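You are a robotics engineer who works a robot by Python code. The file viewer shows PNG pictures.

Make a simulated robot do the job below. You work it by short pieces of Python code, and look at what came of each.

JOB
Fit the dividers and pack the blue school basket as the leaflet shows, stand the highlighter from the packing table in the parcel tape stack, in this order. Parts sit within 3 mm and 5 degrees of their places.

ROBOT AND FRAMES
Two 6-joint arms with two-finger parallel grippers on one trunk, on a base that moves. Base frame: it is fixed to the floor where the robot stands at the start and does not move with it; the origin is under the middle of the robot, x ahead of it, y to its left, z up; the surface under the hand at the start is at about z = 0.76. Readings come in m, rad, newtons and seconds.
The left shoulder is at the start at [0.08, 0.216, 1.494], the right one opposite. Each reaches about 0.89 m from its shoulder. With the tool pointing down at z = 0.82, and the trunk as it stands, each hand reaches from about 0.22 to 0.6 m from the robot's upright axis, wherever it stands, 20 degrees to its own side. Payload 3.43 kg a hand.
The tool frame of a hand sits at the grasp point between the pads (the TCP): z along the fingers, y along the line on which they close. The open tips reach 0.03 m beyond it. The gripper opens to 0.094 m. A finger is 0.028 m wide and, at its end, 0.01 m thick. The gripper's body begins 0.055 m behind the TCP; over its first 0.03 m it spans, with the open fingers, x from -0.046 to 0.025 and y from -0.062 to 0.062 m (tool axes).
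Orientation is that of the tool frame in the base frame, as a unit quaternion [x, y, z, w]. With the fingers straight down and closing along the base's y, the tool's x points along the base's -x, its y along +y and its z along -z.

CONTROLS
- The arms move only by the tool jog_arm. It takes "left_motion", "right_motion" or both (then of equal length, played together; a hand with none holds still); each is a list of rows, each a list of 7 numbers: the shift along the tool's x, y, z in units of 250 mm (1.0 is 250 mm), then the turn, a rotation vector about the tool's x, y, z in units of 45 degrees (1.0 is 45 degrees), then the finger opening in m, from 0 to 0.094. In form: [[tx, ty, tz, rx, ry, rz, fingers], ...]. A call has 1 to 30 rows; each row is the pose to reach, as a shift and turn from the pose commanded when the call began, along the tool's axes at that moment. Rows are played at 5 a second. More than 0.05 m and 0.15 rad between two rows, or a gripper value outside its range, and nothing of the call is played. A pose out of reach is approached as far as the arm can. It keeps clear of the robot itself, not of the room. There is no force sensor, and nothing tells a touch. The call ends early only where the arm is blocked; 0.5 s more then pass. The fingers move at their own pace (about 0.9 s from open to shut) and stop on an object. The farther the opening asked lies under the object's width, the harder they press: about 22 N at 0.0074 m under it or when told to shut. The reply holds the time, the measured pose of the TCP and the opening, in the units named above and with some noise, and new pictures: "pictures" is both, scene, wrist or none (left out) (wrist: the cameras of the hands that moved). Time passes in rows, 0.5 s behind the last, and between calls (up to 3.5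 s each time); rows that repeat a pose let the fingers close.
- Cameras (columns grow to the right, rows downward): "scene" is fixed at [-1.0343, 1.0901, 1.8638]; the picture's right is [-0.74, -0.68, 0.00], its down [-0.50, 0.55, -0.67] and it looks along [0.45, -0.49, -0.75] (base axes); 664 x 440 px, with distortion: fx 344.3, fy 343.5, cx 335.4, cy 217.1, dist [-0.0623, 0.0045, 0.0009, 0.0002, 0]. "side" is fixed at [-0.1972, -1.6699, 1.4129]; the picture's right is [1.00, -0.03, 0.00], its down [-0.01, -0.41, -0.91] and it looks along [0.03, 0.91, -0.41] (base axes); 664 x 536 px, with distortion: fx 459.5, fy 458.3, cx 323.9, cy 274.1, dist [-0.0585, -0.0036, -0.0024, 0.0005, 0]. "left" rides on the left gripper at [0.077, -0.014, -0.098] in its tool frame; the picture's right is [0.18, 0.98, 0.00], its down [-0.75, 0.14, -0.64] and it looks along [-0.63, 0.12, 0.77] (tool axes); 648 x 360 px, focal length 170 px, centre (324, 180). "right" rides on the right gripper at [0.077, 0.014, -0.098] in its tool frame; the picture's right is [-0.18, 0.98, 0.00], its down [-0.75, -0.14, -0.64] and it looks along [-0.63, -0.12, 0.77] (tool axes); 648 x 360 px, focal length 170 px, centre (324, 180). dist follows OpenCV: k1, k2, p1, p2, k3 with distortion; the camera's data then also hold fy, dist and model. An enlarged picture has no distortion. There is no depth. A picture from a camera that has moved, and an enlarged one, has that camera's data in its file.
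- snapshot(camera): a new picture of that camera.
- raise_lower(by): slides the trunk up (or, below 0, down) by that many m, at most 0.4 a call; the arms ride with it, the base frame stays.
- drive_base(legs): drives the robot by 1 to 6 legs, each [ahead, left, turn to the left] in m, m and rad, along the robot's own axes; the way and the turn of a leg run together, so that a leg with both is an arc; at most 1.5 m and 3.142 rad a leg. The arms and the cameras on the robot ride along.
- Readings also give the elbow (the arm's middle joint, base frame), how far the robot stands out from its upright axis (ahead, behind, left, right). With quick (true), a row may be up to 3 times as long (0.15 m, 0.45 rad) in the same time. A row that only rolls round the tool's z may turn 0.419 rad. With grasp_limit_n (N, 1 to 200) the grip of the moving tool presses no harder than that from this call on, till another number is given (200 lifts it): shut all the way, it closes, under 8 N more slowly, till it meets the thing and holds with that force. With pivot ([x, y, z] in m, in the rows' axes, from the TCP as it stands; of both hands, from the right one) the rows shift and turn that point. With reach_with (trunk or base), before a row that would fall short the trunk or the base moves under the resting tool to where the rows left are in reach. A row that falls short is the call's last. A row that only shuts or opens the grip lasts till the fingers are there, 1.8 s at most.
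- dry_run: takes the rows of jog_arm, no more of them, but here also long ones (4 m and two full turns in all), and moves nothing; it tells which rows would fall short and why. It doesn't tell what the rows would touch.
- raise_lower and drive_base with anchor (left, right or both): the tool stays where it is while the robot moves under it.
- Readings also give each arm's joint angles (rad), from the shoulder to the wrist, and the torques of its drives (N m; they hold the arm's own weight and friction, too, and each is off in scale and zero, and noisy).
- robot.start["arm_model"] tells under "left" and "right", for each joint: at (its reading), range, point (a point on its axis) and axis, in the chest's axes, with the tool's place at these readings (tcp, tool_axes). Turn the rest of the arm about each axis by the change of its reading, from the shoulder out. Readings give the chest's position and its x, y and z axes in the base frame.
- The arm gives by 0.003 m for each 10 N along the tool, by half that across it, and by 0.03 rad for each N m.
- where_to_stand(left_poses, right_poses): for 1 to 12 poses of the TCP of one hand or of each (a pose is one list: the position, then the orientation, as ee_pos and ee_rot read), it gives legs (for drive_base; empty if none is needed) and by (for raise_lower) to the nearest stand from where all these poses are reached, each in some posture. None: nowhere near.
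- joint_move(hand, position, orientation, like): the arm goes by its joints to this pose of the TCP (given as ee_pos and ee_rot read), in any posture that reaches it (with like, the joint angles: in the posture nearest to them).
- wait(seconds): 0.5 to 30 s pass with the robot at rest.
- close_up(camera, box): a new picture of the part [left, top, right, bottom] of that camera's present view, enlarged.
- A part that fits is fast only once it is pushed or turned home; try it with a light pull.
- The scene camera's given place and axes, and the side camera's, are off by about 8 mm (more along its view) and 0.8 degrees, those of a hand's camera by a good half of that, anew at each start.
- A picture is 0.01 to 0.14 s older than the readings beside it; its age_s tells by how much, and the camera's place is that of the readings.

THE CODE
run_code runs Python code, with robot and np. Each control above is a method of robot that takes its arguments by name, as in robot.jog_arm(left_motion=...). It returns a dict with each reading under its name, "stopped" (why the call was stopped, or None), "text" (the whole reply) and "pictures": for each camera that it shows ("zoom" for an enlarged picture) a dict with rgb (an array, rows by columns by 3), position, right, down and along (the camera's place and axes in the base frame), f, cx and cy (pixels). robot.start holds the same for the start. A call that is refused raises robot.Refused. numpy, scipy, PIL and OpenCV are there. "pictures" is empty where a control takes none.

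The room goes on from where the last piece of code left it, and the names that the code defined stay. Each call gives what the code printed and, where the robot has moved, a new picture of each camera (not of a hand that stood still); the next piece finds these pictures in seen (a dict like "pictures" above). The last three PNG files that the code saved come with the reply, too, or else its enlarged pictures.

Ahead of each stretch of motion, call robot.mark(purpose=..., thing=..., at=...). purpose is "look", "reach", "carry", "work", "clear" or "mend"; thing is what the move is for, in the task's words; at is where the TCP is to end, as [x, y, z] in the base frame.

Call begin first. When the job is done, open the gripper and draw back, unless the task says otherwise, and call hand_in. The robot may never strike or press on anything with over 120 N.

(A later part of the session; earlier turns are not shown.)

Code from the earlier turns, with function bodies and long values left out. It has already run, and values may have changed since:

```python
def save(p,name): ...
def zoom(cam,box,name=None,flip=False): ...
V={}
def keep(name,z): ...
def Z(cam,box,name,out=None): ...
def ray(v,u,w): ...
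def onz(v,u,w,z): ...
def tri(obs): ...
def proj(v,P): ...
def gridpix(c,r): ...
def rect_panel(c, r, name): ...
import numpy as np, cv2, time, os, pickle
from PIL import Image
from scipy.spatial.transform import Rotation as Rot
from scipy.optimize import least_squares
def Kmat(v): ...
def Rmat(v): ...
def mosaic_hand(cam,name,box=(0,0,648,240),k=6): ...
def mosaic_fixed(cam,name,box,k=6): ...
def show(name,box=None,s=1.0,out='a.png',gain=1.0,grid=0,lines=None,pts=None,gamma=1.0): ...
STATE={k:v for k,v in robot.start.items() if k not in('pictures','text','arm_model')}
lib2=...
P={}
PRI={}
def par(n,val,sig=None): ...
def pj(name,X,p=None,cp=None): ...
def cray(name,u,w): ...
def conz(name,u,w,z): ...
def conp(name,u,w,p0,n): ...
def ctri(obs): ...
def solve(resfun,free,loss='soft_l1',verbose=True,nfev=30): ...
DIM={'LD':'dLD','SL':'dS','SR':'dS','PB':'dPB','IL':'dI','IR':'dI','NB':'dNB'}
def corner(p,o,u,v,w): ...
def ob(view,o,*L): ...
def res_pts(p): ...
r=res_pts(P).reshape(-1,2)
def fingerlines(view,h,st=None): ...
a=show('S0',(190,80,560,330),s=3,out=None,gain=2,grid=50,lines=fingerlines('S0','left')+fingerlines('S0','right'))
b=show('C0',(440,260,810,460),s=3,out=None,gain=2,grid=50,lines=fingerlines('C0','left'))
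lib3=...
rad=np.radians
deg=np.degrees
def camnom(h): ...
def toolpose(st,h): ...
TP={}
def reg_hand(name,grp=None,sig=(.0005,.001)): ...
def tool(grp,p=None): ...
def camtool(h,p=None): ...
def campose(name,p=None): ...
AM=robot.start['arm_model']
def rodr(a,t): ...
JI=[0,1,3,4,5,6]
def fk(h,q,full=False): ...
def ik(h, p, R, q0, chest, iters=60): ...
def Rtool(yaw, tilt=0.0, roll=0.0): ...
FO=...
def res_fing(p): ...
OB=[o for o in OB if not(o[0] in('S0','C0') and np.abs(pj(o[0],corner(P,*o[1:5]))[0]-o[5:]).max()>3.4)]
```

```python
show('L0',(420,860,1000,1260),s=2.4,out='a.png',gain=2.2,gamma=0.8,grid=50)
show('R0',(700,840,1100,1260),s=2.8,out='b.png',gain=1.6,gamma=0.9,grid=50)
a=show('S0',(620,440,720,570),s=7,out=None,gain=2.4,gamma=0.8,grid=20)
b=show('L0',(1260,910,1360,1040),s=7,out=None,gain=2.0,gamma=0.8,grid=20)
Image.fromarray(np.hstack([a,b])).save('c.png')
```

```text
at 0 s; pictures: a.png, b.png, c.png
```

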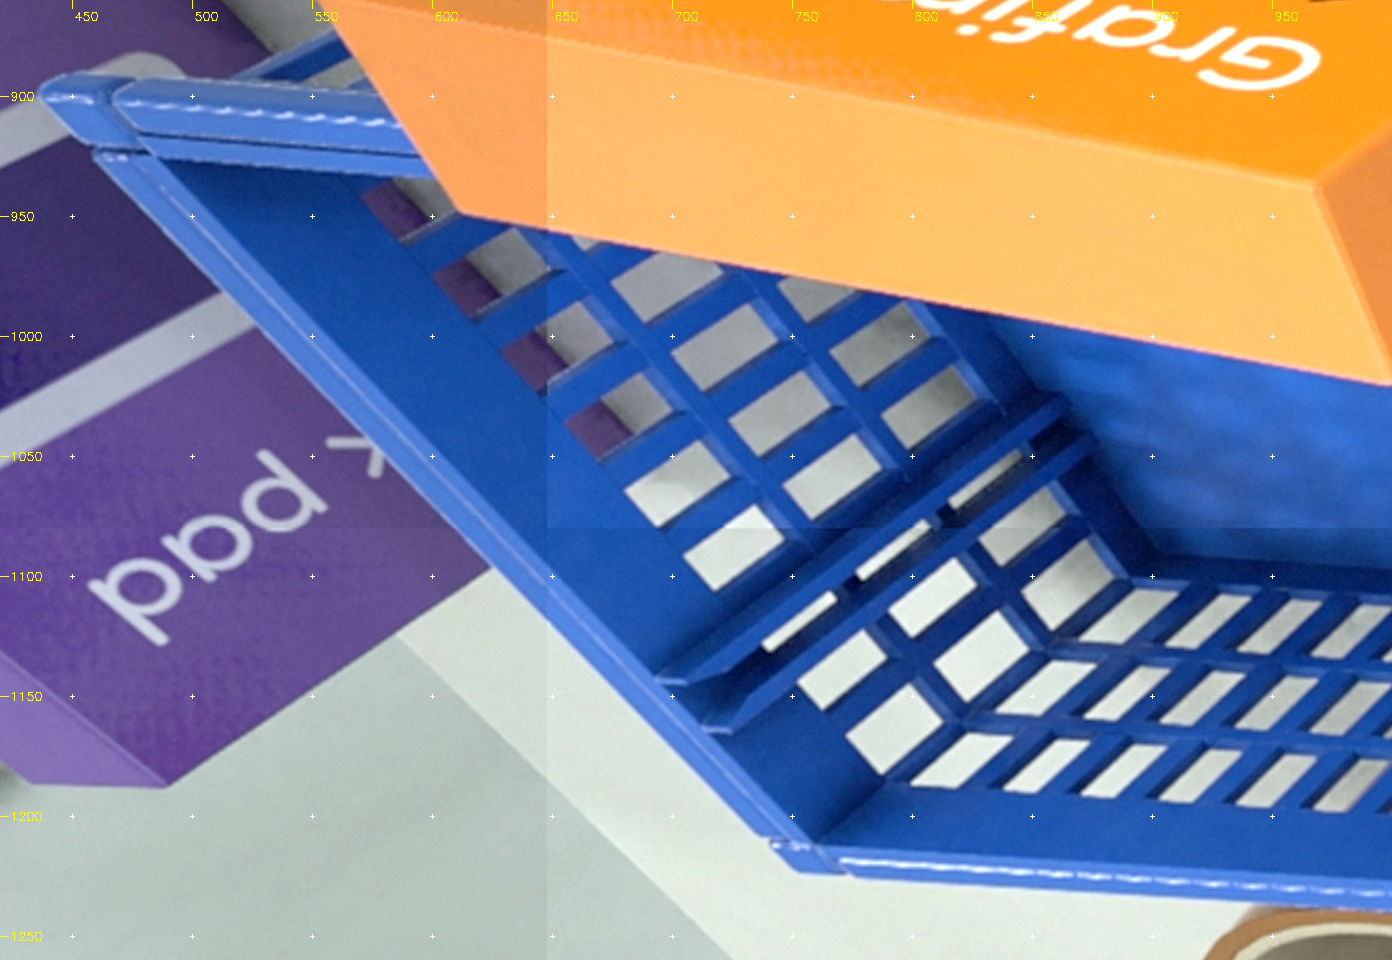

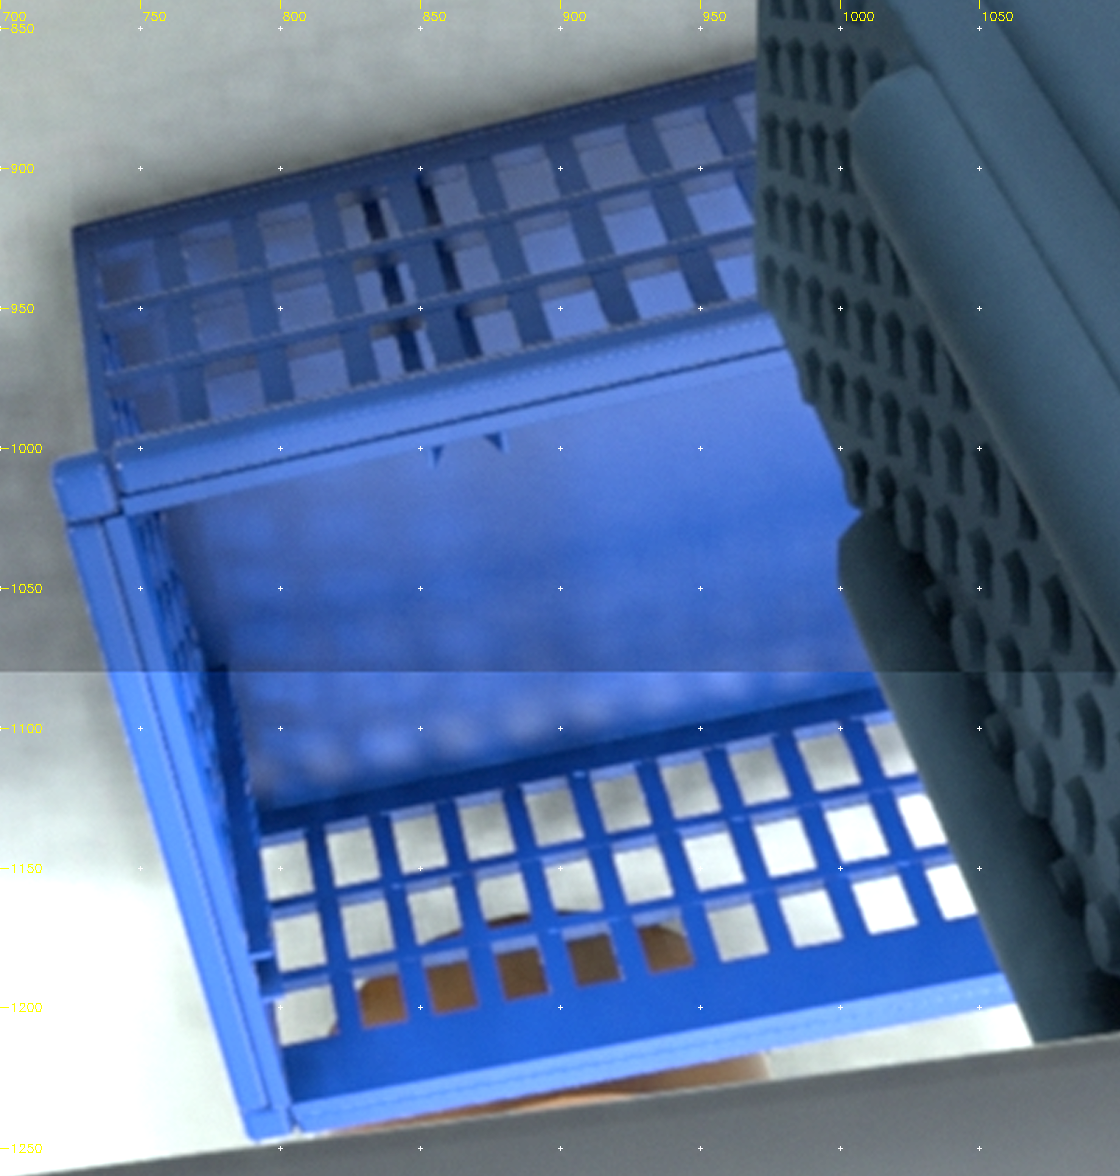

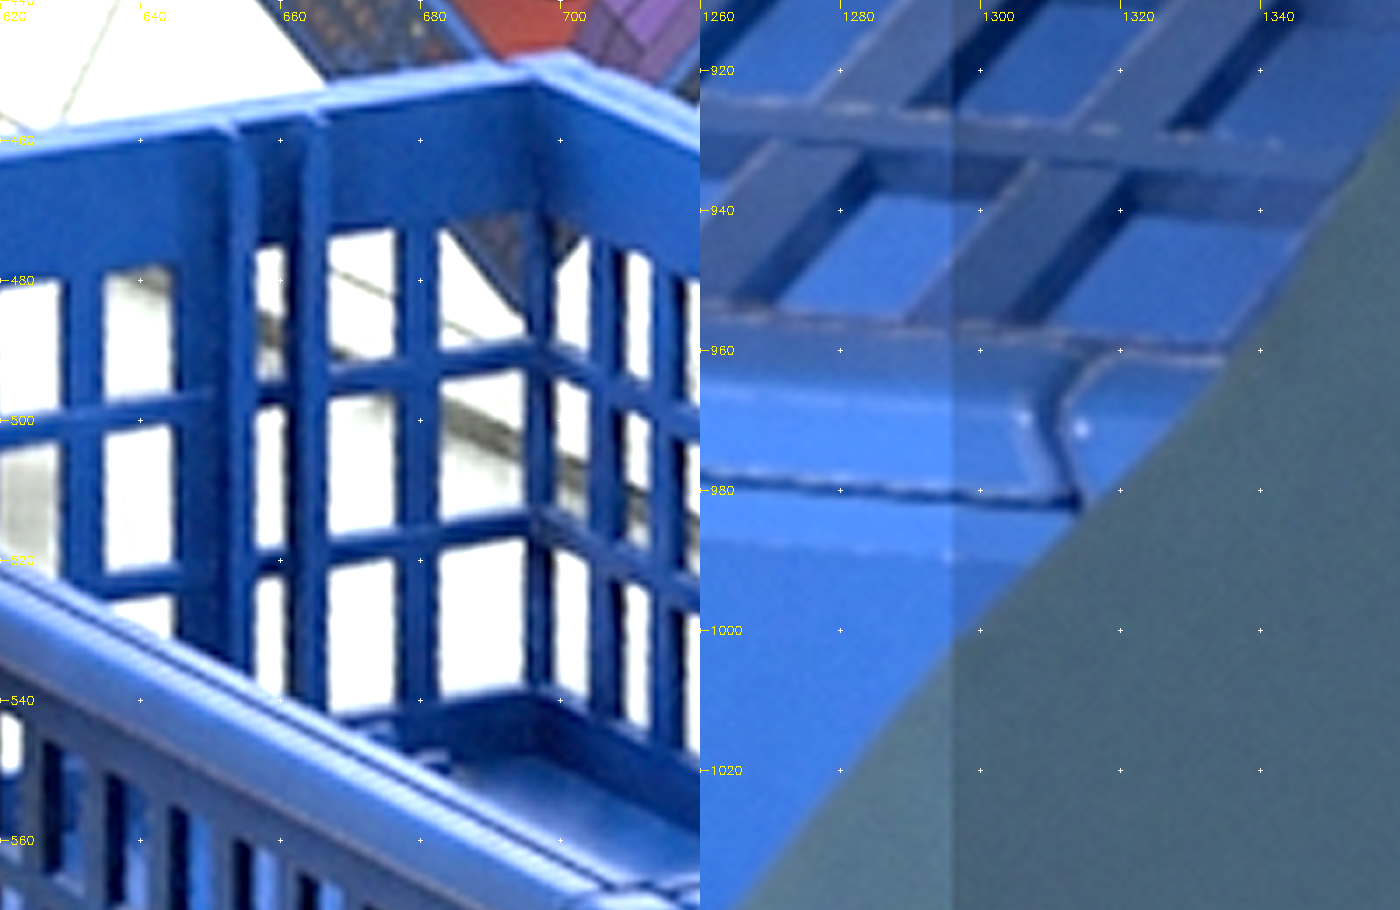

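```python
par('BK',[0.69,0.16,rad(96)]);par('dBK',[0.245,0.13,0.075]);par('wall',[0.0025],[0.001]);par('floor',[0.003],[0.001])
par('gv',[-0.03,0.005,0.005]) # guide centre v, half-spacing of tips, rib depth
par('gu',[-0.075,0.02],[0.02,0.02])
def loc(p,o,u,v,z):
    x,y,a=p[o][:3];return np.array([x+u*np.cos(a)-v*np.sin(a),y+u*np.sin(a)+v*np.cos(a),p['tz'][0]+z])
def bpt(p,kind,a,b,c=0):
    L,W,H=p['dBK'];w=p['wall'][0];gv,hs,rd=p['gv']
    if kind=='it':return loc(p,'BK',a*L/2,b*W/2,H)
    if kind=='if':return loc(p,'BK',a*L/2,b*W/2,p['floor'][0])
    if kind=='ob':return loc(p,'BK',a*(L/2+w),b*(W/2+w),0)
    if kind=='ge':return loc(p,'BK',a*(L/2-c*rd),gv+b*hs,H)
    if kind=='gn':return loc(p,'BK',p['gu'][a]+b*hs,W/2-c*rd,H)
BO=[('L0','it',-1,1,0,483,926),('R0','it',-1,1,0,745,1024),('L0','it',-1,-1,0,759,1212),('R0','it',-1,-1,0,802,1233),('S0','it',1,-1,0,696.3,451.3),
('S0','if',1,-1,0,697,544.5),('L0','if',-1,-1,0,900,1090),('R0','ob',-1,1,0,726,921),('S0','ob',-1,1,0,711.5,680),('C0','ob',-1,1,0,965,444),('C0','ob',1,-1,0,663,454),
('L0','ge',-1,1,0,692,1143),('L0','ge',-1,1,1,705,1145),('L0','ge',-1,-1,0,712,1164),('L0','ge',-1,-1,1,725,1166),
('R0','ge',-1,1,1,797,1181.5),('R0','ge',-1,-1,1,799,1196),('R0','ge',-1,1,0,789,1182),('R0','ge',-1,-1,0,791,1196.5),
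('S0','ge',1,1,0,650.5,457),('S0','ge',1,1,1,654,459),('S0','ge',1,-1,0,663.3,455.3),('S0','ge',1,-1,1,667,457.5),
('R0','gn',0,-1,1,855,1007),('R0','gn',0,1,1,881,1002.5),('R0','gn',0,-1,0,853.5,999),('R0','gn',0,1,0,880,993.5)]
def res_b(p): return np.concatenate([pj(o[0],bpt(p,*o[1:5]),p)[0]-o[5:] for o in BO])
sd=solve(res_b,['BK','dBK','wall','floor','gv','gu'])
print(res_b(P).reshape(-1,2).round(1).T, deg(P['BK'][2]))
# ribs on the long divider
def uvz(o,X):
    x,y,a=P[o][:3];d=X[:2]-(x,y);return np.array([d@(np.cos(a),np.sin(a)),d@(-np.sin(a),np.cos(a)),X[2]-P['tz'][0]])
for a,b in(((563,563),(996,671)),((610,568),(1029,662)),((1000,610),(1341,578)),((1044,615),(1379,567))):
    X,e=ctri([('L0',*a),('R0',*b)]);print(uvz('LD',X)*1000,e)
a=show('L0',(520,530,700,590),s=7,out=None,gain=1.6,grid=20);b=show('L0',(940,570,1120,630),s=7,out=None,gain=1.6,grid=20)
c=show('R0',(930,630,1110,690),s=7,out=None,gain=1.6,grid=20);d=show('R0',(1270,540,1450,600),s=7,out=None,gain=1.6,grid=20)
Image.fromarray(np.vstack([a,b,c,d])).save('a.png')
```

```text
BK [684.8, 172.8, 1652.0] +- [0.2, 0.4, 1.6]
dBK [245.0, 129.8, 74.5] +- [0.8, 0.4, 0.2]
wall [2.3] +- [0.3]
floor [3.4] +- [0.4]
gv [-33.3, 5.2, 4.1] +- [0.2, 0.1, 0.2]
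gu [-73.9, 20.0] +- [0.5, 20.0]
[[ 0.4 -1.4 -0.8  0.4 -0.  -0.7  0.2 -0.5 -0.1 -0.3  0.1  0.9  0.2  0.1 -0.9 -0.2  1.9 -1.2  1.1  0.7  0.1  0.6 -0.2 -0.1  0.4 -0.2  0.1]
 [-1.   0.1 -0.4  1.5 -1.   1.2  0.9  0.3 -0.3  4.1  0.4  0.5 -0.7 -0.5 -1.7 -0.9 -0.2  0.4  1.   0.2 -0.5 -0.1 -0.9  0.8 -0.6  0.5  0.1]] 94.64981618870254
[-29.1067  -6.2556  76.4855] [0.1, 0.1]
[-19.1716  -6.3487  76.1643] [0.1, 0.1]
[68.969  -6.2672 76.1994] [0.1, 0.1]
[79.1554 -6.2141 76.1163] [0.0, 0.0]
at 0 s; pictures: a.png
```

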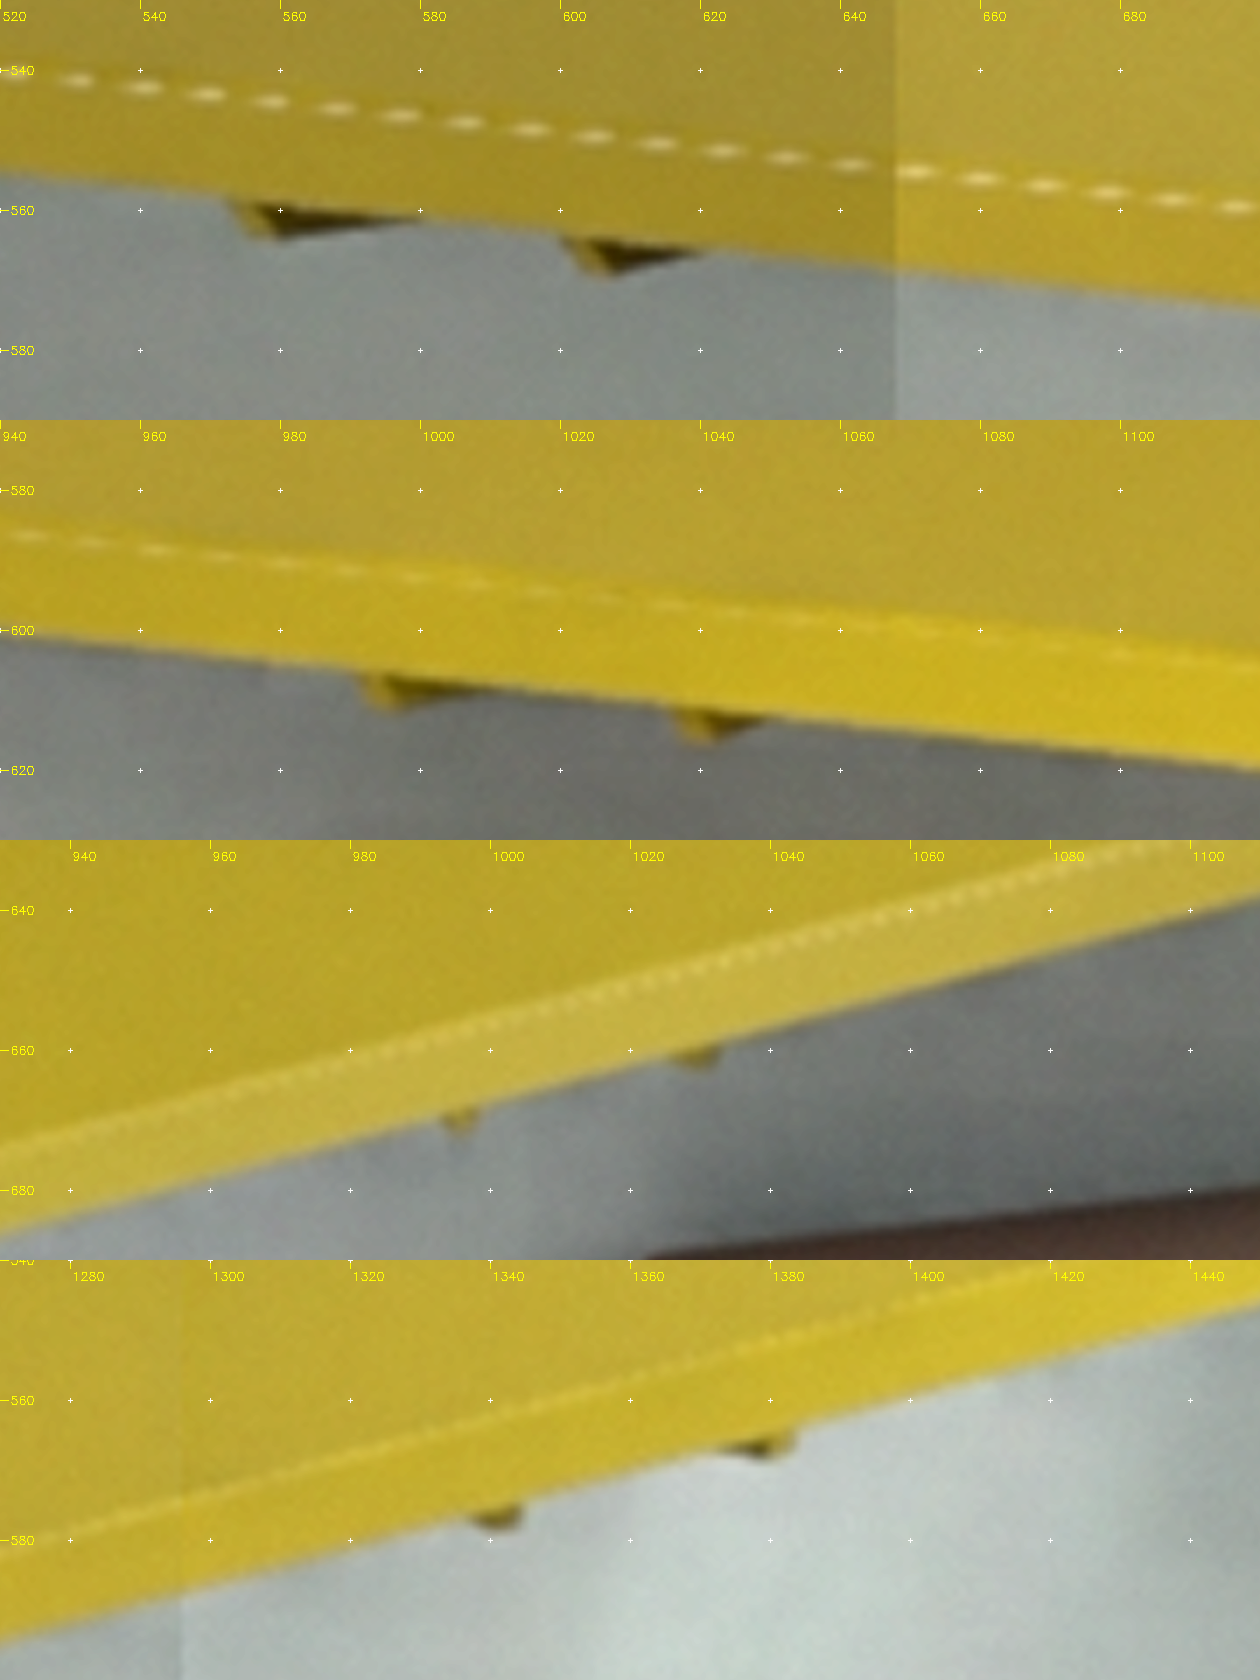

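```python
lib4=r'''
from scipy.ndimage import map_coordinates
def Rz(a): return np.array([[np.cos(a),-np.sin(a),0],[np.sin(a),np.cos(a),0],[0,0,1.]])
class Obj:
    def __init__(s,name,kind,dimf,posef,edges=True): s.name=name;s.kind=kind;s.dimf=dimf;s.posef=posef;s.edges=edges
    def local(s,p,code):
        d=s.dimf(p)
        if s.kind=='box': return code[:,:3]*np.array(d)/2
        r=np.where(code[:,3]>0,d[2] if len(d)>2 else 0,d[0])
        return np.stack([code[:,0]*r,code[:,1]*r,code[:,2]*d[1]/2],1)
    def world(s,p,code):
        c,R=s.posef(p);return c+s.local(p,code)@R.T
    def samples(s,cam,step=0.005):
        d=s.dimf(P);C=[];T=[];E=[];e=0
        if s.kind=='box':
            for ax in range(3):
                n=int(d[ax]/step)
                if d[ax]<0.012: continue
                for a in(-1,1):
                    for b in(-1,1):
                        m=1-0.008/d[ax]
                        for t in np.linspace(-m,m,max(n,3)):
                            c=np.zeros(4);c[ax]=t;c[(ax+1)%3]=a;c[(ax+2)%3]=b;C.append(c);T.append(np.eye(3)[ax]);E.append(e)
                        e+=1
        else:
            n=int(2*np.pi*d[0]/step)
            for inner in((0,1) if len(d)>2 else (0,)):
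                for z in(-1,1):
                    for t in np.linspace(0,2*np.pi,n,endpoint=False):
                        C.append([np.cos(t),np.sin(t),z,inner]);T.append([-np.sin(t),np.cos(t),0]);E.append(e)
                    e+=1
            c,R=s.posef(P);o=R.T@(cam-c);D=np.hypot(o[0],o[1])
            if D>d[0]*1.05:
                for sg in(-1,1):
                    t=np.arctan2(o[1],o[0])+sg*np.arccos(d[0]/D)
                    for z in np.linspace(-.85,.85,max(3,int(d[1]/step))): C.append([np.cos(t),np.sin(t),z,0]);T.append([0,0,1]);E.append(e)
                    e+=1
        return np.array(C,float),np.array(T,float),np.array(E)
    def blocks(s,X,cam,m=-0.0004):
        c,R=s.posef(P);d=np.array(s.dimf(P),float);o=(X-c)@R;v=((cam-c)@R)-o
        v=np.where(np.abs(v)<1e-12,1e-12,v)
        if s.kind=='box':
            h=np.maximum(d/2+m,1e-4);t1=(-h-o)/v;t2=(h-o)/v
            lo=np.maximum(np.minimum(t1,t2).max(1),0);hi=np.minimum(np.maximum(t1,t2).min(1),1);return lo<hi
        h=d[1]/2+m;t1=(-h-o[:,2])/v[:,2];t2=(h-o[:,2])/v[:,2];lo=np.maximum(np.minimum(t1,t2),0);hi=np.minimum(np.maximum(t1,t2),1)
        def circ(r):
            a=(v[:,:2]**2).sum(1);b=(o[:,:2]*v[:,:2]).sum(1);cc=(o[:,:2]**2).sum(1)-r*r;D=b*b-a*cc;sq=np.sqrt(np.maximum(D,0))
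            return np.where(D>0,(-b-sq)/a,9),np.where(D>0,(-b+sq)/a,-9)
        a,b=circ(d[0]+m);lo=np.maximum(lo,a);hi=np.minimum(hi,b);bl=lo<hi
        if len(d)>2:
            a,b=circ(d[2]-m);bl&=~((a<=lo)&(b>=hi))
        return bl
def upright(n,dk,z0=lambda p:0.0):
    return Obj(n,'box',lambda p:p[dk],lambda p:(np.array([p[n][0],p[n][1],p['tz'][0]+z0(p)+p[dk][2]/2]),Rz(p[n][2])))
def stand_cyl(n,dk,z0=lambda p:0.0,name=None):
    return Obj(name or n,'cyl',lambda p:p[dk],lambda p:(np.array([p[n][0],p[n][1],p['tz'][0]+z0(p)+p[dk][1]/2]),np.eye(3)))
def basket_objs(bk='BK'):
    L=[]
    def mk(nm,f):
        L.append(Obj(nm,'box',lambda p:f(p)[1],lambda p:(loc(p,bk,*f(p)[0]),Rz(p[bk][2])),edges=False))
    for s in(1,-1):
        mk('wl',lambda p,s=s:((0,s*(p['dBK'][1]+p['wall'][0])/2,p['dBK'][2]/2),(p['dBK'][0]+2*p['wall'][0],p['wall'][0],p['dBK'][2])))
        mk('we',lambda p,s=s:((s*(p['dBK'][0]+p['wall'][0])/2,0,p['dBK'][2]/2),(p['wall'][0],p['dBK'][1],p['dBK'][2])))
        mk('rl',lambda p,s=s:((0,s*(p['dBK'][1]+0.008)/2,p['dBK'][2]-0.003),(p['dBK'][0]+0.016,0.008,0.006)))
        mk('re',lambda p,s=s:((s*(p['dBK'][0]+0.008)/2,0,p['dBK'][2]-0.003),(0.008,p['dBK'][1],0.006)))
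    return L
def hand_objs(pose,w,name='hand',cam=None):
    L=[]
    def mk(c,d): L.append(Obj(name,'box',lambda p:d,lambda p:(pose[0]+pose[1]@np.array(c),pose[1]),edges=False))
    for s in(1,-1):
        mk((0,s*(w/2+0.0055),0.018),(0.029,0.011,0.025));mk((0,s*(w/2+0.009),-0.025),(0.033,0.018,0.062));mk((0,s*(w/2+0.008),-0.052),(0.036,0.022,0.016))
    mk((0,0,-0.08),(0.052,0.10,0.05));mk((-0.035,0,-0.1),(0.022,0.07,0.05));mk((0,0,-0.062),(0.036,min(0.124,w+0.04),0.014))
    if cam:
        mk((0,0,-0.16),(0.07,0.07,0.12));mk((0.087,-0.0164*(1 if cam=='left' else -1),-0.11),(0.036,0.036,0.036))
    return L
def view_occ(name):
    v=V[name];st=v['state'];L=[]
    for h in('left','right'):
        L+=hand_objs(toolpose(st,h),st[h+'_width'],cam=h if v['cam']!=h else None)
    return L
def measure(name,objs,occ,rng=6,thr=4.0,step=0.005,mask=None,edgesel=None):
    v=V[name];cp=campose(name);cam=cp[0]
    if 'sm' not in v: v['sm']=cv2.GaussianBlur(v['rgb'],(0,0),0.9)
    im=v['sm'];out=[];occ=list(occ)+view_occ(name)
    for o in objs:
        if not o.edges: continue
        C,T,E=o.samples(cam,step);X=o.world(P,C);c,R=o.posef(P)
        ok=((X-cam)@cp[1][:,2])>0.02
        if edgesel: ok&=edgesel(o,C,X)
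        for b in occ+([o] if o not in occ else []):
            ok&=~b.blocks(X,cam,-0.0004 if (b is o or b.name!='hand') else 0.001)
        q=pj(name,X,cp=cp);t=pj(name,X+0.001*T@R.T,cp=cp)-q;tl=np.linalg.norm(t,axis=1);t/=np.maximum(tl,1e-9)[:,None];n=np.stack([-t[:,1],t[:,0]],1)
        ok&=(q[:,0]>rng+4)&(q[:,1]>rng+4)&(q[:,0]<im.shape[1]-rng-4)&(q[:,1]<im.shape[0]-rng-4)&(tl>0.2*cp[2]*0.001/np.linalg.norm(X-cam,axis=1))
        if mask: ok&=mask(q)
        I=np.where(ok)[0]
        if len(I)==0: continue
        s=np.arange(-rng-1,rng+1.01,0.5)
        pts=q[I,None,None,:]+s[None,:,None,None]*n[I,None,None,:]+np.arange(-3,4)[None,None,:,None]*t[I,None,None,:]-0.5
        pr=np.stack([map_coordinates(im[...,k],[pts[...,1],pts[...,0]],order=1,output=np.float32).mean(2) for k in range(3)],-1)
        g=np.linalg.norm(pr[:,2:]-pr[:,:-2],axis=-1);sc=s[1:-1]
        gw=g*np.exp(-0.5*(sc/(rng*0.8))**2)
        loc_=np.zeros_like(g,bool);loc_[:,1:-1]=(g[:,1:-1]>=g[:,2:])&(g[:,1:-1]>g[:,:-2])
        k=np.argmax(gw*loc_,1);ar=np.arange(len(I));good=loc_[ar,k]&(g[ar,k]>thr);k=np.clip(k,1,len(sc)-2)
        a,b,c_=g[ar,k-1],g[ar,k],g[ar,k+1];off=sc[k]+0.5*0.5*(a-c_)/np.where(np.abs(a-2*b+c_)>1e-6,a-2*b+c_,-1)
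        I2=I[good]
        if len(I2): out.append((name,o,C[I2],n[I2],q[I2]+off[good,None]*n[I2]))
    return out
def res_edges(M,p,sig=1.0):
    cps={};r=[]
    for name,o,C,n,q in M:
        if name not in cps: cps[name]=campose(name,p)
        r.append(((pj(name,o.world(p,C),cp=cps[name])-q)*n).sum(1)/sig)
    return np.concatenate(r) if r else np.zeros(0)
def overlay(name,objs,occ=(),M=None,box=None,s=None,out='a.png',gain=1.5,grid=0,margin=40,gamma=1.0,maxw=1300,col=(255,0,0),lines=None):
    cp=campose(name);cam=cp[0];Q=[];occ=list(occ)+(view_occ(name) if len(occ) else [])
    for o in objs:
        C,T,E=o.samples(cam,0.002);X=o.world(P,C);ok=((X-cam)@cp[1][:,2])>0.02
        for b in occ+[o]: ok&=~b.blocks(X,cam)
        Q.append(pj(name,X[ok],cp=cp))
    Q=np.vstack(Q) if Q else np.zeros((0,2));im=V[name]['rgb']
    if box is None:
        lo=np.maximum(Q.min(0)-margin,0);hi=np.minimum(Q.max(0)+margin,im.shape[1::-1]);box=(*lo,*hi)
    box=[int(x) for x in box]
    s=s or min(maxw/(box[2]-box[0]),1000/(box[3]-box[1]),6)
    c=show(name,box,s,None,gain,grid,lines=lines,gamma=gamma)
    for q in Q: cv2.circle(c,(int(((q[0]-box[0])*s-.5)*16),int(((q[1]-box[1])*s-.5)*16)),14,col,-1,cv2.LINE_AA,4)
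    if M:
        for m in M:
            if m[0]==name:
                for q in m[4]: cv2.circle(c,(int(((q[0]-box[0])*s-.5)*16),int(((q[1]-box[1])*s-.5)*16)),20,(0,255,0),-1,cv2.LINE_AA,4)
    if out: Image.fromarray(c).save(out)
    return c
def stack(ims,out,vertical=True):
    if vertical:
        w=max(i.shape[1] for i in ims);im=np.vstack([np.pad(i,((0,4),(0,w-i.shape[1]),(0,0))) for i in ims])
    else:
        h=max(i.shape[0] for i in ims);im=np.hstack([np.pad(i,((0,h-i.shape[0]),(0,4),(0,0))) for i in ims])
    if out: Image.fromarray(im).save(out)
    return im
'''
open('lib4.py','w').write(lib4); exec(lib4)
tz=P['tz'][0]
print('tapeL',ctri([('L0',1757,1157),('R0',1712,945),('C0',554,466)]))
print('tapeR',ctri([('S0',958,540),('C0',802,327)]))
print('jar',ctri([('L0',2540,712),('C0',464,578),('S0',179,349)]))
print('hl',ctri([('L0',2064,590),('R0',2265,185),('C0',574,647)]),ctri([('L0',2013,829),('R0',2075,487)]),conz('L0',1995,910,tz+0.016))
```

```text
tapeL (array([0.687 , 0.4326, 0.8076]), [0.6, 0.4, 0.8])
tapeR (array([0.8417, 0.1055, 0.8058]), [1.4, 1.4])
jar (array([0.4475, 0.6017, 0.8737]), [3.0, 1.6, 2.0])
hl (array([0.4652, 0.5061, 0.7714]), [1.9, 1.0, 1.1]) (array([0.5436, 0.5077, 0.7703]), [0.4, 0.4]) [0.5745 0.5078 0.7754]
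at 0 s; pictures: none, as the robot has not moved
```

```python
par('TL',[0.687,0.4326]);par('TR',[0.8417,0.1055]);par('dT',[0.044,0.048,0.038])
par('JR',[0.4475,0.6017]);par('dJ',[0.040,0.098]);par('dJL',[0.042,0.017])
par('HL',[0.519,0.507,rad(1)]);par('dH',[0.115,0.026,0.016])
O={n:upright(n,DIM[n],(lambda p:p['rackh'][0]) if n in('LD','SL','SR') else (lambda p:0.)) for n in DIM}
O['RK']=Obj('RK','box',lambda p:(*p['dRK'],p['rackh'][0]),lambda p:(np.array([*p['RK'][:2],p['tz'][0]+p['rackh'][0]/2]),Rz(p['RK'][2])),edges=False)
O['TL']=stand_cyl('TL','dT');O['TR']=stand_cyl('TR','dT');O['JR']=stand_cyl('JR','dJ');O['JL']=stand_cyl('JR','dJL',lambda p:p['dJ'][1],'JL')
O['HL']=upright('HL','dH')
BKO=basket_objs()
blocks=[Obj('blk','box',lambda p:(0.052,0.04,0.022),lambda p,n=n:(loc(p,n,0,0,0.011),Rz(p[n][2])),edges=False) for n in('LD','SL','SR')]
def allocc(): return list(O.values())+BKO+blocks
views=['L0','R0','S0','C0']
for rng in(20,10,5,3):
    M=sum([measure(v,[O[k] for k in('TL','TR','JR','JL','HL')],allocc(),rng=rng if v[0] in 'LR' else max(3,rng//2)) for v in views],[])
    solve(lambda p:res_edges(M,p,rng/3),['TL','TR','dT','JR','dJ','dJL','HL','dH'],loss='cauchy',verbose=rng==3)
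ims=[overlay('L0',[O[k] for k in('TL','JR','JL','HL')],allocc(),M,out=None,gain=1.1),overlay('S0',[O[k] for k in('TL','TR','JR','JL','HL')],allocc(),M,out=None)]
stack(ims,'a.png');overlay('C0',[O[k] for k in('TL','TR','JR','JL','HL')],allocc(),M,out='b.png');
```

```text
TL [690.3, 432.6] +- [0.1, 0.0]
TR [843.3, 107.2] +- [0.1, 0.1]
dT [44.2, 47.5, 37.7] +- [0.0, 0.0, 0.0]
JR [449.7, 602.3] +- [0.0, 0.1]
dJ [40.8, 99.8] +- [0.0, 0.1]
dJL [42.2, 13.4] +- [0.0, 0.1]
HL [520.4, 507.1, 18.3] +- [0.1, 0.1, 1.3]
dH [114.5, 24.4, 12.7] +- [0.2, 0.1, 0.1]
at 0 s; pictures: a.png, b.png
```

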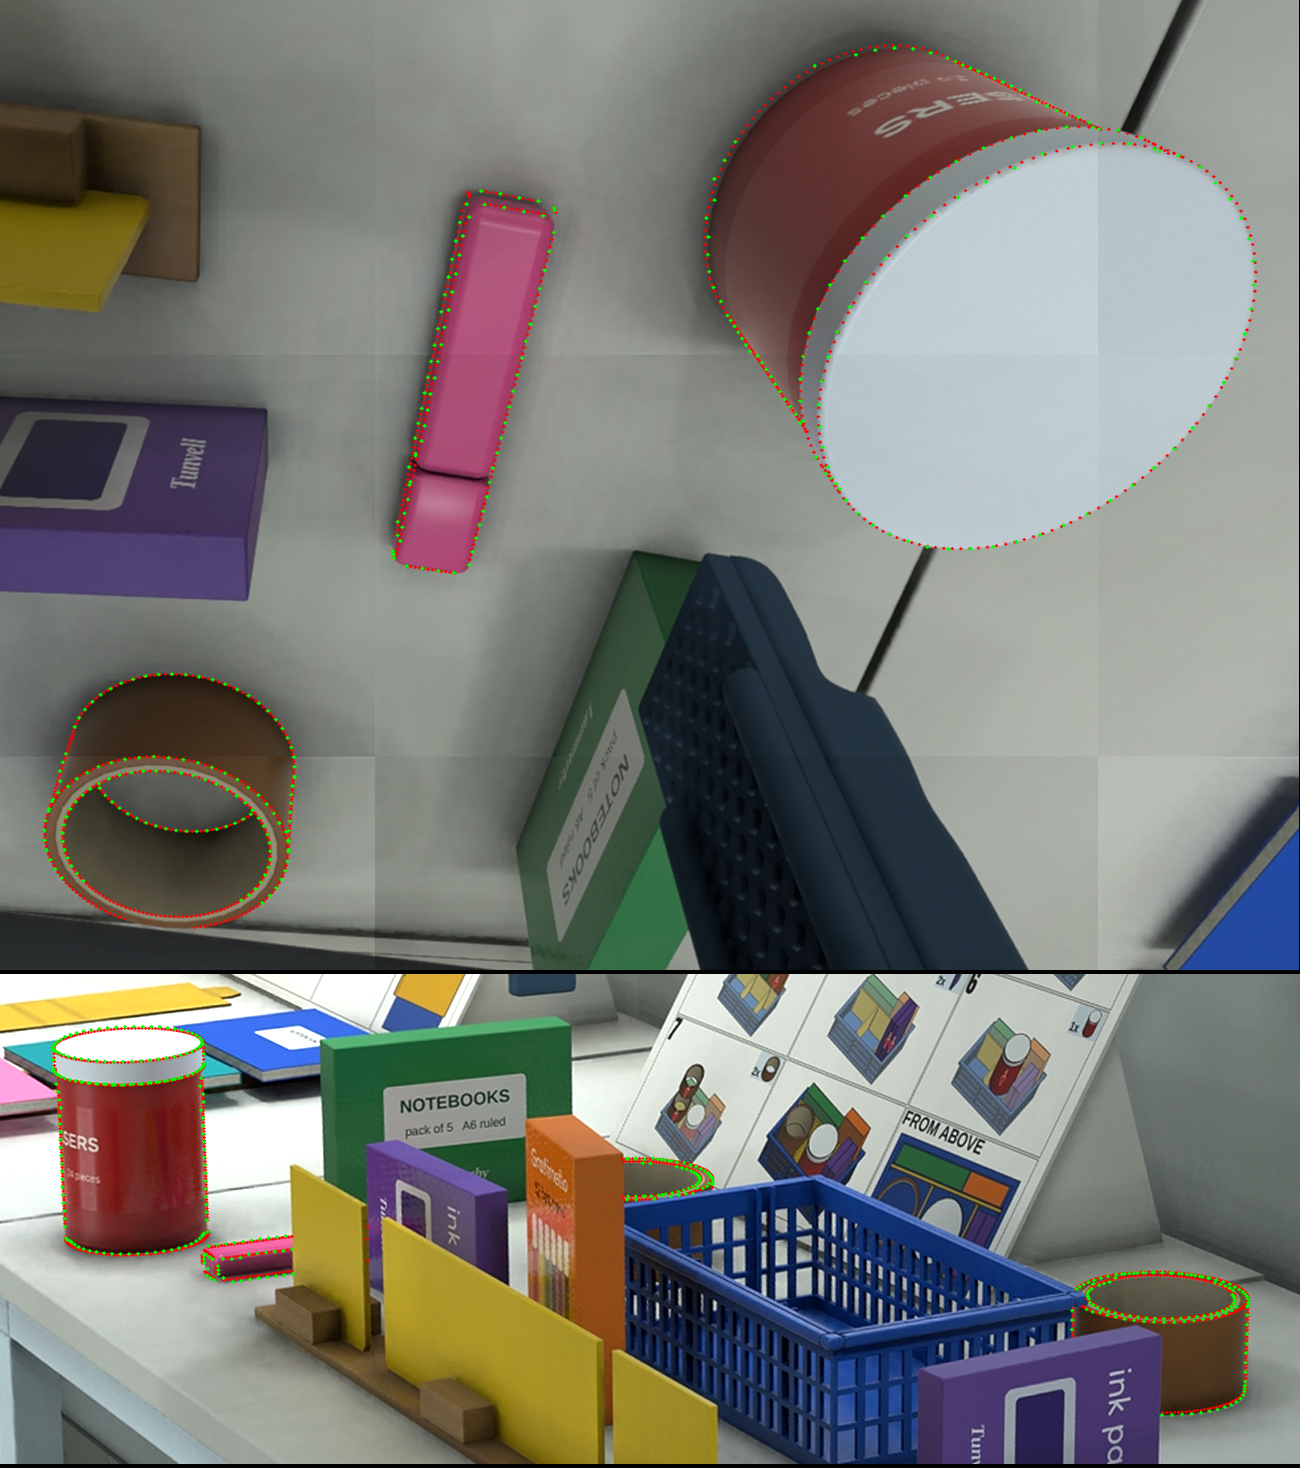

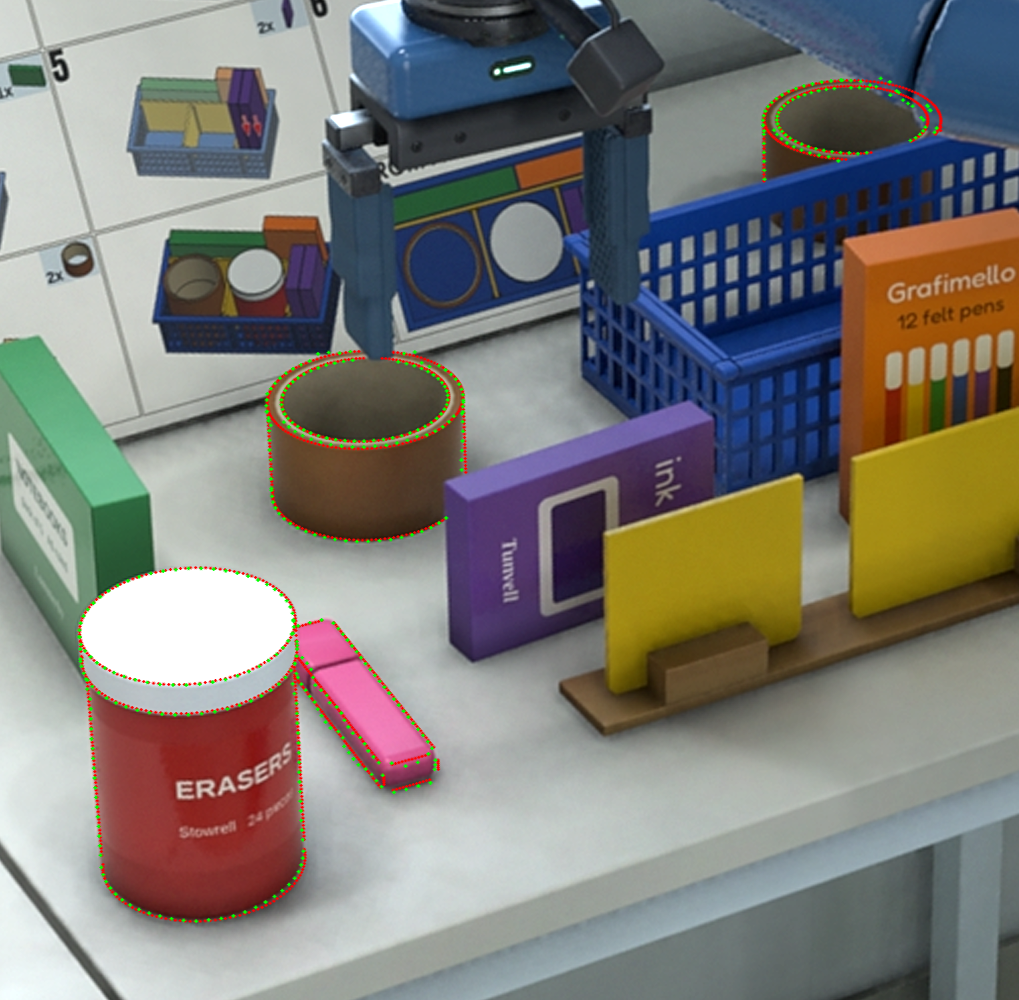

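```python
for it in range(2):
    M0=sum([measure(v,[O[k] for k in O if k!='HL'],allocc(),rng=3,step=0.008) for v in views],[])
    free=[k for k in P if k not in('HL','dH')]
    sd=solve(lambda p:np.r_[res_edges(M0,p,1.5),res_pts(p)/2,res_fing(p),res_b(p)],free,loss='cauchy',verbose=it==1,nfev=10)
r=res_edges(M0,P);print(len(r),np.median(np.abs(r)),r.std())
tz=P['tz'][0]
A=ctri([('S0',697,98),('C0',208,196)]);B=ctri([('C0',300,523),('R0',2090,955)]);print(A,B)
print('topR',conz('S0',998,177,A[0][2]),'bot',conz('R0',1400,1086,tz),conz('C0',600,441,tz))
print('table',ctri([('S0',519,826),('C0',1248,511),('R0',143,511)]),conz('C0',443,782,tz),conz('L0',855,1383,tz))
```

```text
cam_left [3.9, 0.5, -8.3, -7.4, 5.0, 0.6, -0.0] +- [0.3, 0.4, 0.6, 1.1, 1.4, 1.4, 0.1]
cam_right [2.4, 1.3, 0.3, -2.7, -5.3, 7.3, -0.0] +- [0.3, 0.4, 0.6, 1.1, 1.4, 1.4, 0.1]
cam_side [0.2, 2.8, 11.4, 4.8, 0.1, 3.2, -0.8] +- [3.4, 4.9, 1.9, 0.4, 0.6, 1.5, 2.3]
cam_scene [1.4, -1.4, 2.6, 16.2, -8.1, 2.4, 0.9] +- [4.4, 3.2, 3.0, 0.6, 0.9, 1.5, 2.3]
vw_L0 [-0.2, -0.1, -0.1, 0.2, -0.1, -0.2] +- [0.5, 0.5, 0.4, 1.0, 1.0, 1.0]
vw_R0 [0.2, 0.1, 0.1, -0.0, -0.1, -0.2] +- [0.5, 0.5, 0.4, 1.0, 1.0, 1.0]
tz [760.0] +- [0.8]
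rackh [5.6] +- [0.2]
LD [500.1, 168.1, 1647.6] +- [0.5, 0.4, 1.5]
SL [485.2, 361.5, 1647.6] +- [0.5, 0.4, 1.8]
SR [514.3, -15.4, 1648.5] +- [0.6, 0.6, 2.4]
dLD [242.3, 3.6, 79.7] +- [0.4, 0.1, 0.2]
dS [94.1, 3.5, 79.9] +- [0.2, 0.1, 0.2]
PB [563.4, 209.3, 1489.7] +- [0.5, 0.4, 2.1]
dPB [81.4, 25.4, 139.3] +- [0.2, 0.1, 0.3]
IL [554.7, 386.9, 1706.1] +- [0.5, 0.5, 1.8]
IR [692.9, -41.8, 133.0] +- [0.7, 0.7, 2.2]
dI [124.2, 19.5, 81.3] +- [0.2, 0.1, 0.2]
NB [637.6, 589.3, -10.6] +- [0.8, 0.7, 2.1]
dNB [147.4, 25.4, 104.3] +- [0.3, 0.2, 0.2]
RK [499.0, 182.2, 1649.5] +- [0.7, 0.6, 2.5]
dRK [479.2, 38.9] +- [1.2, 0.7]
fing [13.9, 0.8, 30.1, 10.0] +- [0.2, 0.2, 0.4, 0.5]
BK [684.3, 172.8, 1652.3] +- [0.7, 0.7, 2.2]
dBK [245.1, 129.8, 74.6] +- [1.0, 0.5, 0.2]
wall [2.2] +- [0.3]
floor [3.4] +- [0.5]
gv [-33.3, 5.2, 4.2] +- [0.3, 0.1, 0.3]
gu [-73.9, 20.0] +- [0.5, 20.0]
TL [689.6, 432.6] +- [0.7, 0.6]
TR [842.8, 107.5] +- [0.9, 0.7]
dT [44.2, 47.8, 37.7] +- [0.1, 0.1, 0.1]
JR [449.3, 602.6] +- [0.7, 0.7]
dJ [40.8, 99.3] +- [0.1, 0.3]
dJL [42.3, 13.6] +- [0.1, 0.2]
2546 0.280009373995742 0.7647489022898454
(array([0.9124, 0.6642, 1.0255]), [1.0, 1.0]) (array([0.762 , 0.6498, 0.7656]), [0.3, 0.3])
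topR [0.9463 0.2416 1.0255] bot [0.7913 0.3676 0.76  ] [0.7911 0.3456 0.76  ]
table (array([ 0.4251, -0.1308,  0.7576]), [0.8, 1.4, 1.3]) [0.3572 0.66   0.76  ] [ 1.0188 -0.0796  0.76  ]
at 0 s; pictures: none, as the robot has not moved
```

```python
def B(u,v,z): return loc(P,'BK',u,v,z-P['tz'][0])
def At(o,u,v,z): return loc(P,o,u,v,z-P['tz'][0])
be=deg(P['BK'][2])-90
up=lambda p,d:np.array(p)+[0,0,d]
# tilt>0 about tool y: fingers swing toward tool +x (toward the camera side)
K=[('LDg','right',At('LD',0,0,0.843),Rtool(-85.6),0.06),('LDp','right',B(0,-.0333,0.841),Rtool(be+90),0.11),
('SRg','right',At('SR',0,0,0.845),Rtool(94.4),0.11),('SRp','right',B(-.074,.017,0.843),Rtool(be),0.11),
('SLg','left',At('SL',0,0,0.845),Rtool(94.4),0.11),('SLp','left',B(.024,.017,0.843),Rtool(be),0.11),
('PBg','right',At('PB',0,0,0.90),Rtool(85.3),0.11),('PBp','right',B(-.075,-.05,0.903),Rtool(be+90),0.11),
('NBg','left',At('NB',0,0,0.875),Rtool(-0.6),0.11),('NBp','left',B(.042,-.05,0.878),Rtool(be-90),0.11),
('IRg','right',At('IR',0.05,0,0.835),Rtool(7.6,30),0.08),('IRp','right',B(-.11,0.05,0.875),Rtool(be,-60),0.11),
('ILg','left',At('IL',-0.065,0,0.83),Rtool(97.7),0.08),('ILp','left',B(-.089,0.05,0.89),Rtool(be,-90)@Rz(np.pi),0.11),
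('JRg','left',np.r_[P['JR'],0.885],Rtool(0),0.11),('JRp','left',B(-.025,.017,0.888),Rtool(be-45),0.11),
('TLg','left',np.r_[P['TL'],0.82],Rtool(0),0.14),('TLp','left',B(.074,.017,0.823),Rtool(be),0.11),
('TRg','right',np.r_[P['TR'],0.82],Rtool(90),0.16),('TRp','right',B(.074,.017,0.87),Rtool(be),0.11),
('HLg','left',At('HL',0.04,0,0.797),Rtool(1,30),0.08),('HLp','left',B(.074,.03,0.885),Rtool(-20,-60),0.11)]
Q0={h:np.array(robot.start[h+'_joint angles']) for h in('left','right')}
def seeds(h):
    q=Q0[h].copy()
    for j5,j6 in((0,-1.5),(1.3,-1.0),(-1.3,-1.0),(0,0.8),(1.3,1.0),(-1.3,1.0)):
        for j7 in(0,2.,-2.):
            s=q.copy();s[0]=0;s[4]=j5;s[5]=j6;s[6]=j7;yield s
def best_ik(h,p,R,ch,first=False):
    b=(None,-9)
    for s in seeds(h):
        q,e,m=ik(h,p,R,s,ch,40)
        if e<1e-3:
            q[[4,6]]=(q[[4,6]]+np.pi)%(2*np.pi)-np.pi
            rg=np.array(AM[h]['range']);mg=np.minimum(q-rg[:,0],rg[:,1]-q);mg[3]=min(mg[3],q[3]-0.35);m=mg[JI].min()
            if m>b[1]: b=(q,m)
            if m>0.15 and first: break
        elif b[0] is None and first: break
    return b
t0=time.time()
for bx,by,cz in[(0.15,0.25,1.35),(0.15,0.2,1.35),(0.18,0.24,1.40),(0.2,0.25,1.42),(0.2,0.25,1.38),(0.2,0.28,1.38)]:
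    ch=(bx,by,cz,0.0);bad=[]
    for n,h,p,R,l in K:
        for d in(0,l):
            q,m=best_ik(h,up(p,d),R,ch,True)
            if m<0.15: bad.append((n,d,round(m,2)))
    print(ch,bad)
print(time.time()-t0)
```

```text
(0.15, 0.25, 1.35, 0.0) [('LDg', 0, np.float64(0.13)), ('LDg', 0.06, np.float64(-0.07)), ('LDp', 0.11, np.float64(-0.02)), ('SRg', 0, np.float64(0.12)), ('SRg', 0.11, np.float64(-0.25)), ('SRp', 0.11, np.float64(-0.12)), ('SLg', 0, np.float64(0.13)), ('SLg', 0.11, np.float64(-0.25)), ('SLp', 0.11, np.float64(-0.01)), ('PBg', 0, np.float64(-0.03)), ('PBg', 0.11, np.float64(-0.37)), ('PBp', 0, np.float64(0.13)), ('PBp', 0.11, np.float64(-0.16)), ('NBg', 0, np.float64(0.08)), ('NBg', 0.11, np.float64(-0.24)), ('NBp', 0.11, np.float64(-0.01)), ('IRg', 0, -9), ('IRg', 0.08, np.float64(-0.02)), ('ILg', 0.08, np.float64(-0.07)), ('JRg', 0, np.float64(-0.0)), ('JRg', 0.11, np.float64(-0.41)), ('JRp', 0.11, np.float64(-0.07)), ('TLg', 0.14, np.float64(-0.12)), ('TLp', 0.11, np.float64(-0.01)), ('TRg', 0, -9), ('TRp', 0.11, np.float64(-0.14)), ('HLg', 0, np.float64(-0.1)), ('HLg', 0.08, np.float64(-0.35))]
(0.15, 0.2, 1.35, 0.0) [('LDg', 0, np.float64(0.13)), ('LDg', 0.06, np.float64(-0.07)), ('LDp', 0.11, np.float64(0.01)), ('SRg', 0, np.float64(0.12)), ('SRg', 0.11, np.float64(-0.25)), ('SRp', 0.11, np.float64(-0.1)), ('SLg', 0, np.float64(0.13)), ('SLg', 0.11, np.float64(-0.25)), ('SLp', 0.11, np.float64(-0.06)), ('PBg', 0, np.float64(-0.01)), ('PBg', 0.11, np.float64(-0.34)), ('PBp', 0, np.float64(0.14)), ('PBp', 0.11, np.float64(-0.15)), ('NBg', 0, np.float64(0.1)), ('NBg', 0.11, np.float64(-0.21)), ('NBp', 0.11, np.float64(-0.05)), ('IRg', 0, -9), ('IRg', 0.08, np.float64(-0.04)), ('ILg', 0.08, np.float64(-0.08)), ('JRg', 0, np.float64(-0.01)), ('JRg',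 0.11, np.float64(-0.4)), ('JRp', 0.11, np.float64(-0.12)), ('TLg', 0.14, np.float64(-0.12)), ('TLp', 0.11, np.float64(-0.04)), ('TRg', 0, -9), ('TRp', 0.11, np.float64(-0.1)), ('HLg', 0, np.float64(-0.09)), ('HLg', 0.08, np.float64(-0.33))]
(0.18, 0.24, 1.4, 0.0) [('LDg', 0.06, np.float64(0.1)), ('LDp', 0.11, np.float64(0.08)), ('SRg', 0.11, np.float64(-0.07)), ('SRp', 0.11, np.float64(-0.01)), ('SLg', 0.11, np.float64(-0.07)), ('SLp', 0.11, np.float64(0.07)), ('PBg', 0, np.float64(0.11)), ('PBg', 0.11, np.float64(-0.24)), ('PBp', 0.11, np.float64(-0.09)), ('NBg', 0.11, np.float64(-0.12)), ('NBp', 0.11, np.float64(0.05)), ('IRg', 0, -9), ('IRg', 0.08, np.float64(0.02)), ('ILg', 0.08, np.float64(0.07)), ('JRg', 0.11, np.float64(-0.21)), ('JRp', 0.11, np.float64(0.0)), ('TLg', 0.14, np.float64(-0.02)), ('TLp', 0.11, np.float64(0.09)), ('TRg', 0, -9), ('TRp', 0.11, np.float64(-0.04)), ('HLg', 0, np.float64(0.03)), ('HLg', 0.08, np.float64(-0.22))]
(0.2, 0.25, 1.42, 0.0) [('LDp', 0.11, np.float64(0.1)), ('SRg', 0.11, np.float64(0.01)), ('SRp', 0.11, np.float64(0.03)), ('SLg', 0.11, np.float64(0.01)), ('SLp', 0.11, np.float64(0.11)), ('PBg', 0.11, np.float64(-0.19)), ('PBp', 0.11, np.float64(-0.07)), ('NBg', 0.11, np.float64(-0.08)), ('NBp', 0.11, np.float64(0.08)), ('IRg', 0, -9), ('IRg', 0.08, np.float64(0.02)), ('ILg', 0.08, np.float64(0.13)), ('ILp', 0, np.float64(-0.09)), ('JRg', 0.11, np.float64(-0.12)), ('JRp', 0.11, np.float64(0.04)), ('TLg', 0.14, np.float64(0.02)), ('TLp', 0.11, np.float64(0.13)), ('TRg', 0, -9), ('TRp', 0.11, np.float64(-0.01)), ('HLg', 0, np.float64(0.08)), ('HLg', 0.08, np.float64(-0.18))]
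(0.2, 0.25, 1.38, 0.0) [('LDg', 0.06, np.float64(0.04)), ('LDp', 0.11, np.float64(-0.01)), ('SRg', 0.11, np.float64(-0.14)), ('SRp', 0.11, np.float64(-0.09)), ('SLg', 0.11, np.float64(-0.13)), ('SLp', 0.11, np.float64(-0.0)), ('PBg', 0, np.float64(0.04)), ('PBg', 0.11, np.float64(-0.32)), ('PBp', 0, np.float64(0.13)), ('PBp', 0.11, np.float64(-0.18)), ('NBg', 0, np.float64(0.14)), ('NBg', 0.11, np.float64(-0.2)), ('NBp', 0.11, np.float64(-0.02)), ('IRg', 0.08, np.float64(-0.12)), ('ILg', 0.08, np.float64(0.01)), ('JRg', 0, np.float64(0.13)), ('JRg', 0.11, np.float64(-0.28)), ('JRp', 0.11, np.float64(-0.07)), ('TLg', 0.14, np.float64(-0.1)), ('TLp', 0.11, np.float64(0.02)), ('TRg', 0.16, np.float64(0.12)), ('TRp', 0.11, np.float64(-0.13)), ('HLg', 0, np.float64(-0.05)), ('HLg', 0.08, np.float64(-0.3))]
(0.2, 0.28, 1.38, 0.0) [('LDg', 0.06, np.float64(0.05)), ('LDp', 0.11, np.float64(-0.02)), ('SRg', 0.11, np.float64(-0.14)), ('SRp', 0.11, np.float64(-0.09)), ('SLg', 0.11, np.float64(-0.14)), ('SLp', 0.11, np.float64(0.03)), ('PBg', 0, np.float64(0.04)), ('PBg', 0.11, np.float64(-0.33)), ('PBp', 0, np.float64(0.13)), ('PBp', 0.11, np.float64(-0.18)), ('NBg', 0, np.float64(0.13)), ('NBg', 0.11, np.float64(-0.21)), ('NBp', 0.11, np.float64(0.01)), ('IRg', 0, np.float64(0.11)), ('IRg', 0.08, np.float64(-0.1)), ('ILg', 0.08, np.float64(0.01)), ('JRg', 0, np.float64(0.15)), ('JRg', 0.11, np.float64(-0.27)), ('JRp', 0.11, np.float64(-0.03)), ('TLg', 0.14, np.float64(-0.09)), ('TLp', 0.11, np.float64(0.04)), ('TRg', 0.16, np.float64(0.11)), ('TRp', 0.11, np.float64(-0.14)), ('HLg', 0, np.float64(-0.05)), ('HLg', 0.08, np.float64(-0.31))]
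25.176243782043457
at 0 s; pictures: none, as the robot has not moved
```

```python
mosaic_fixed('side','Sb',(270,220,500,460),k=3); mosaic_fixed('scene','Cb',(180,90,400,280),k=3)
show('Sb',out='a.png',gain=1.5,grid=100,s=1.2);show('Cb',out='b.png',gain=1.5,grid=100,s=1.2)
```

```text
at 0 s; pictures: a.png, b.png
```

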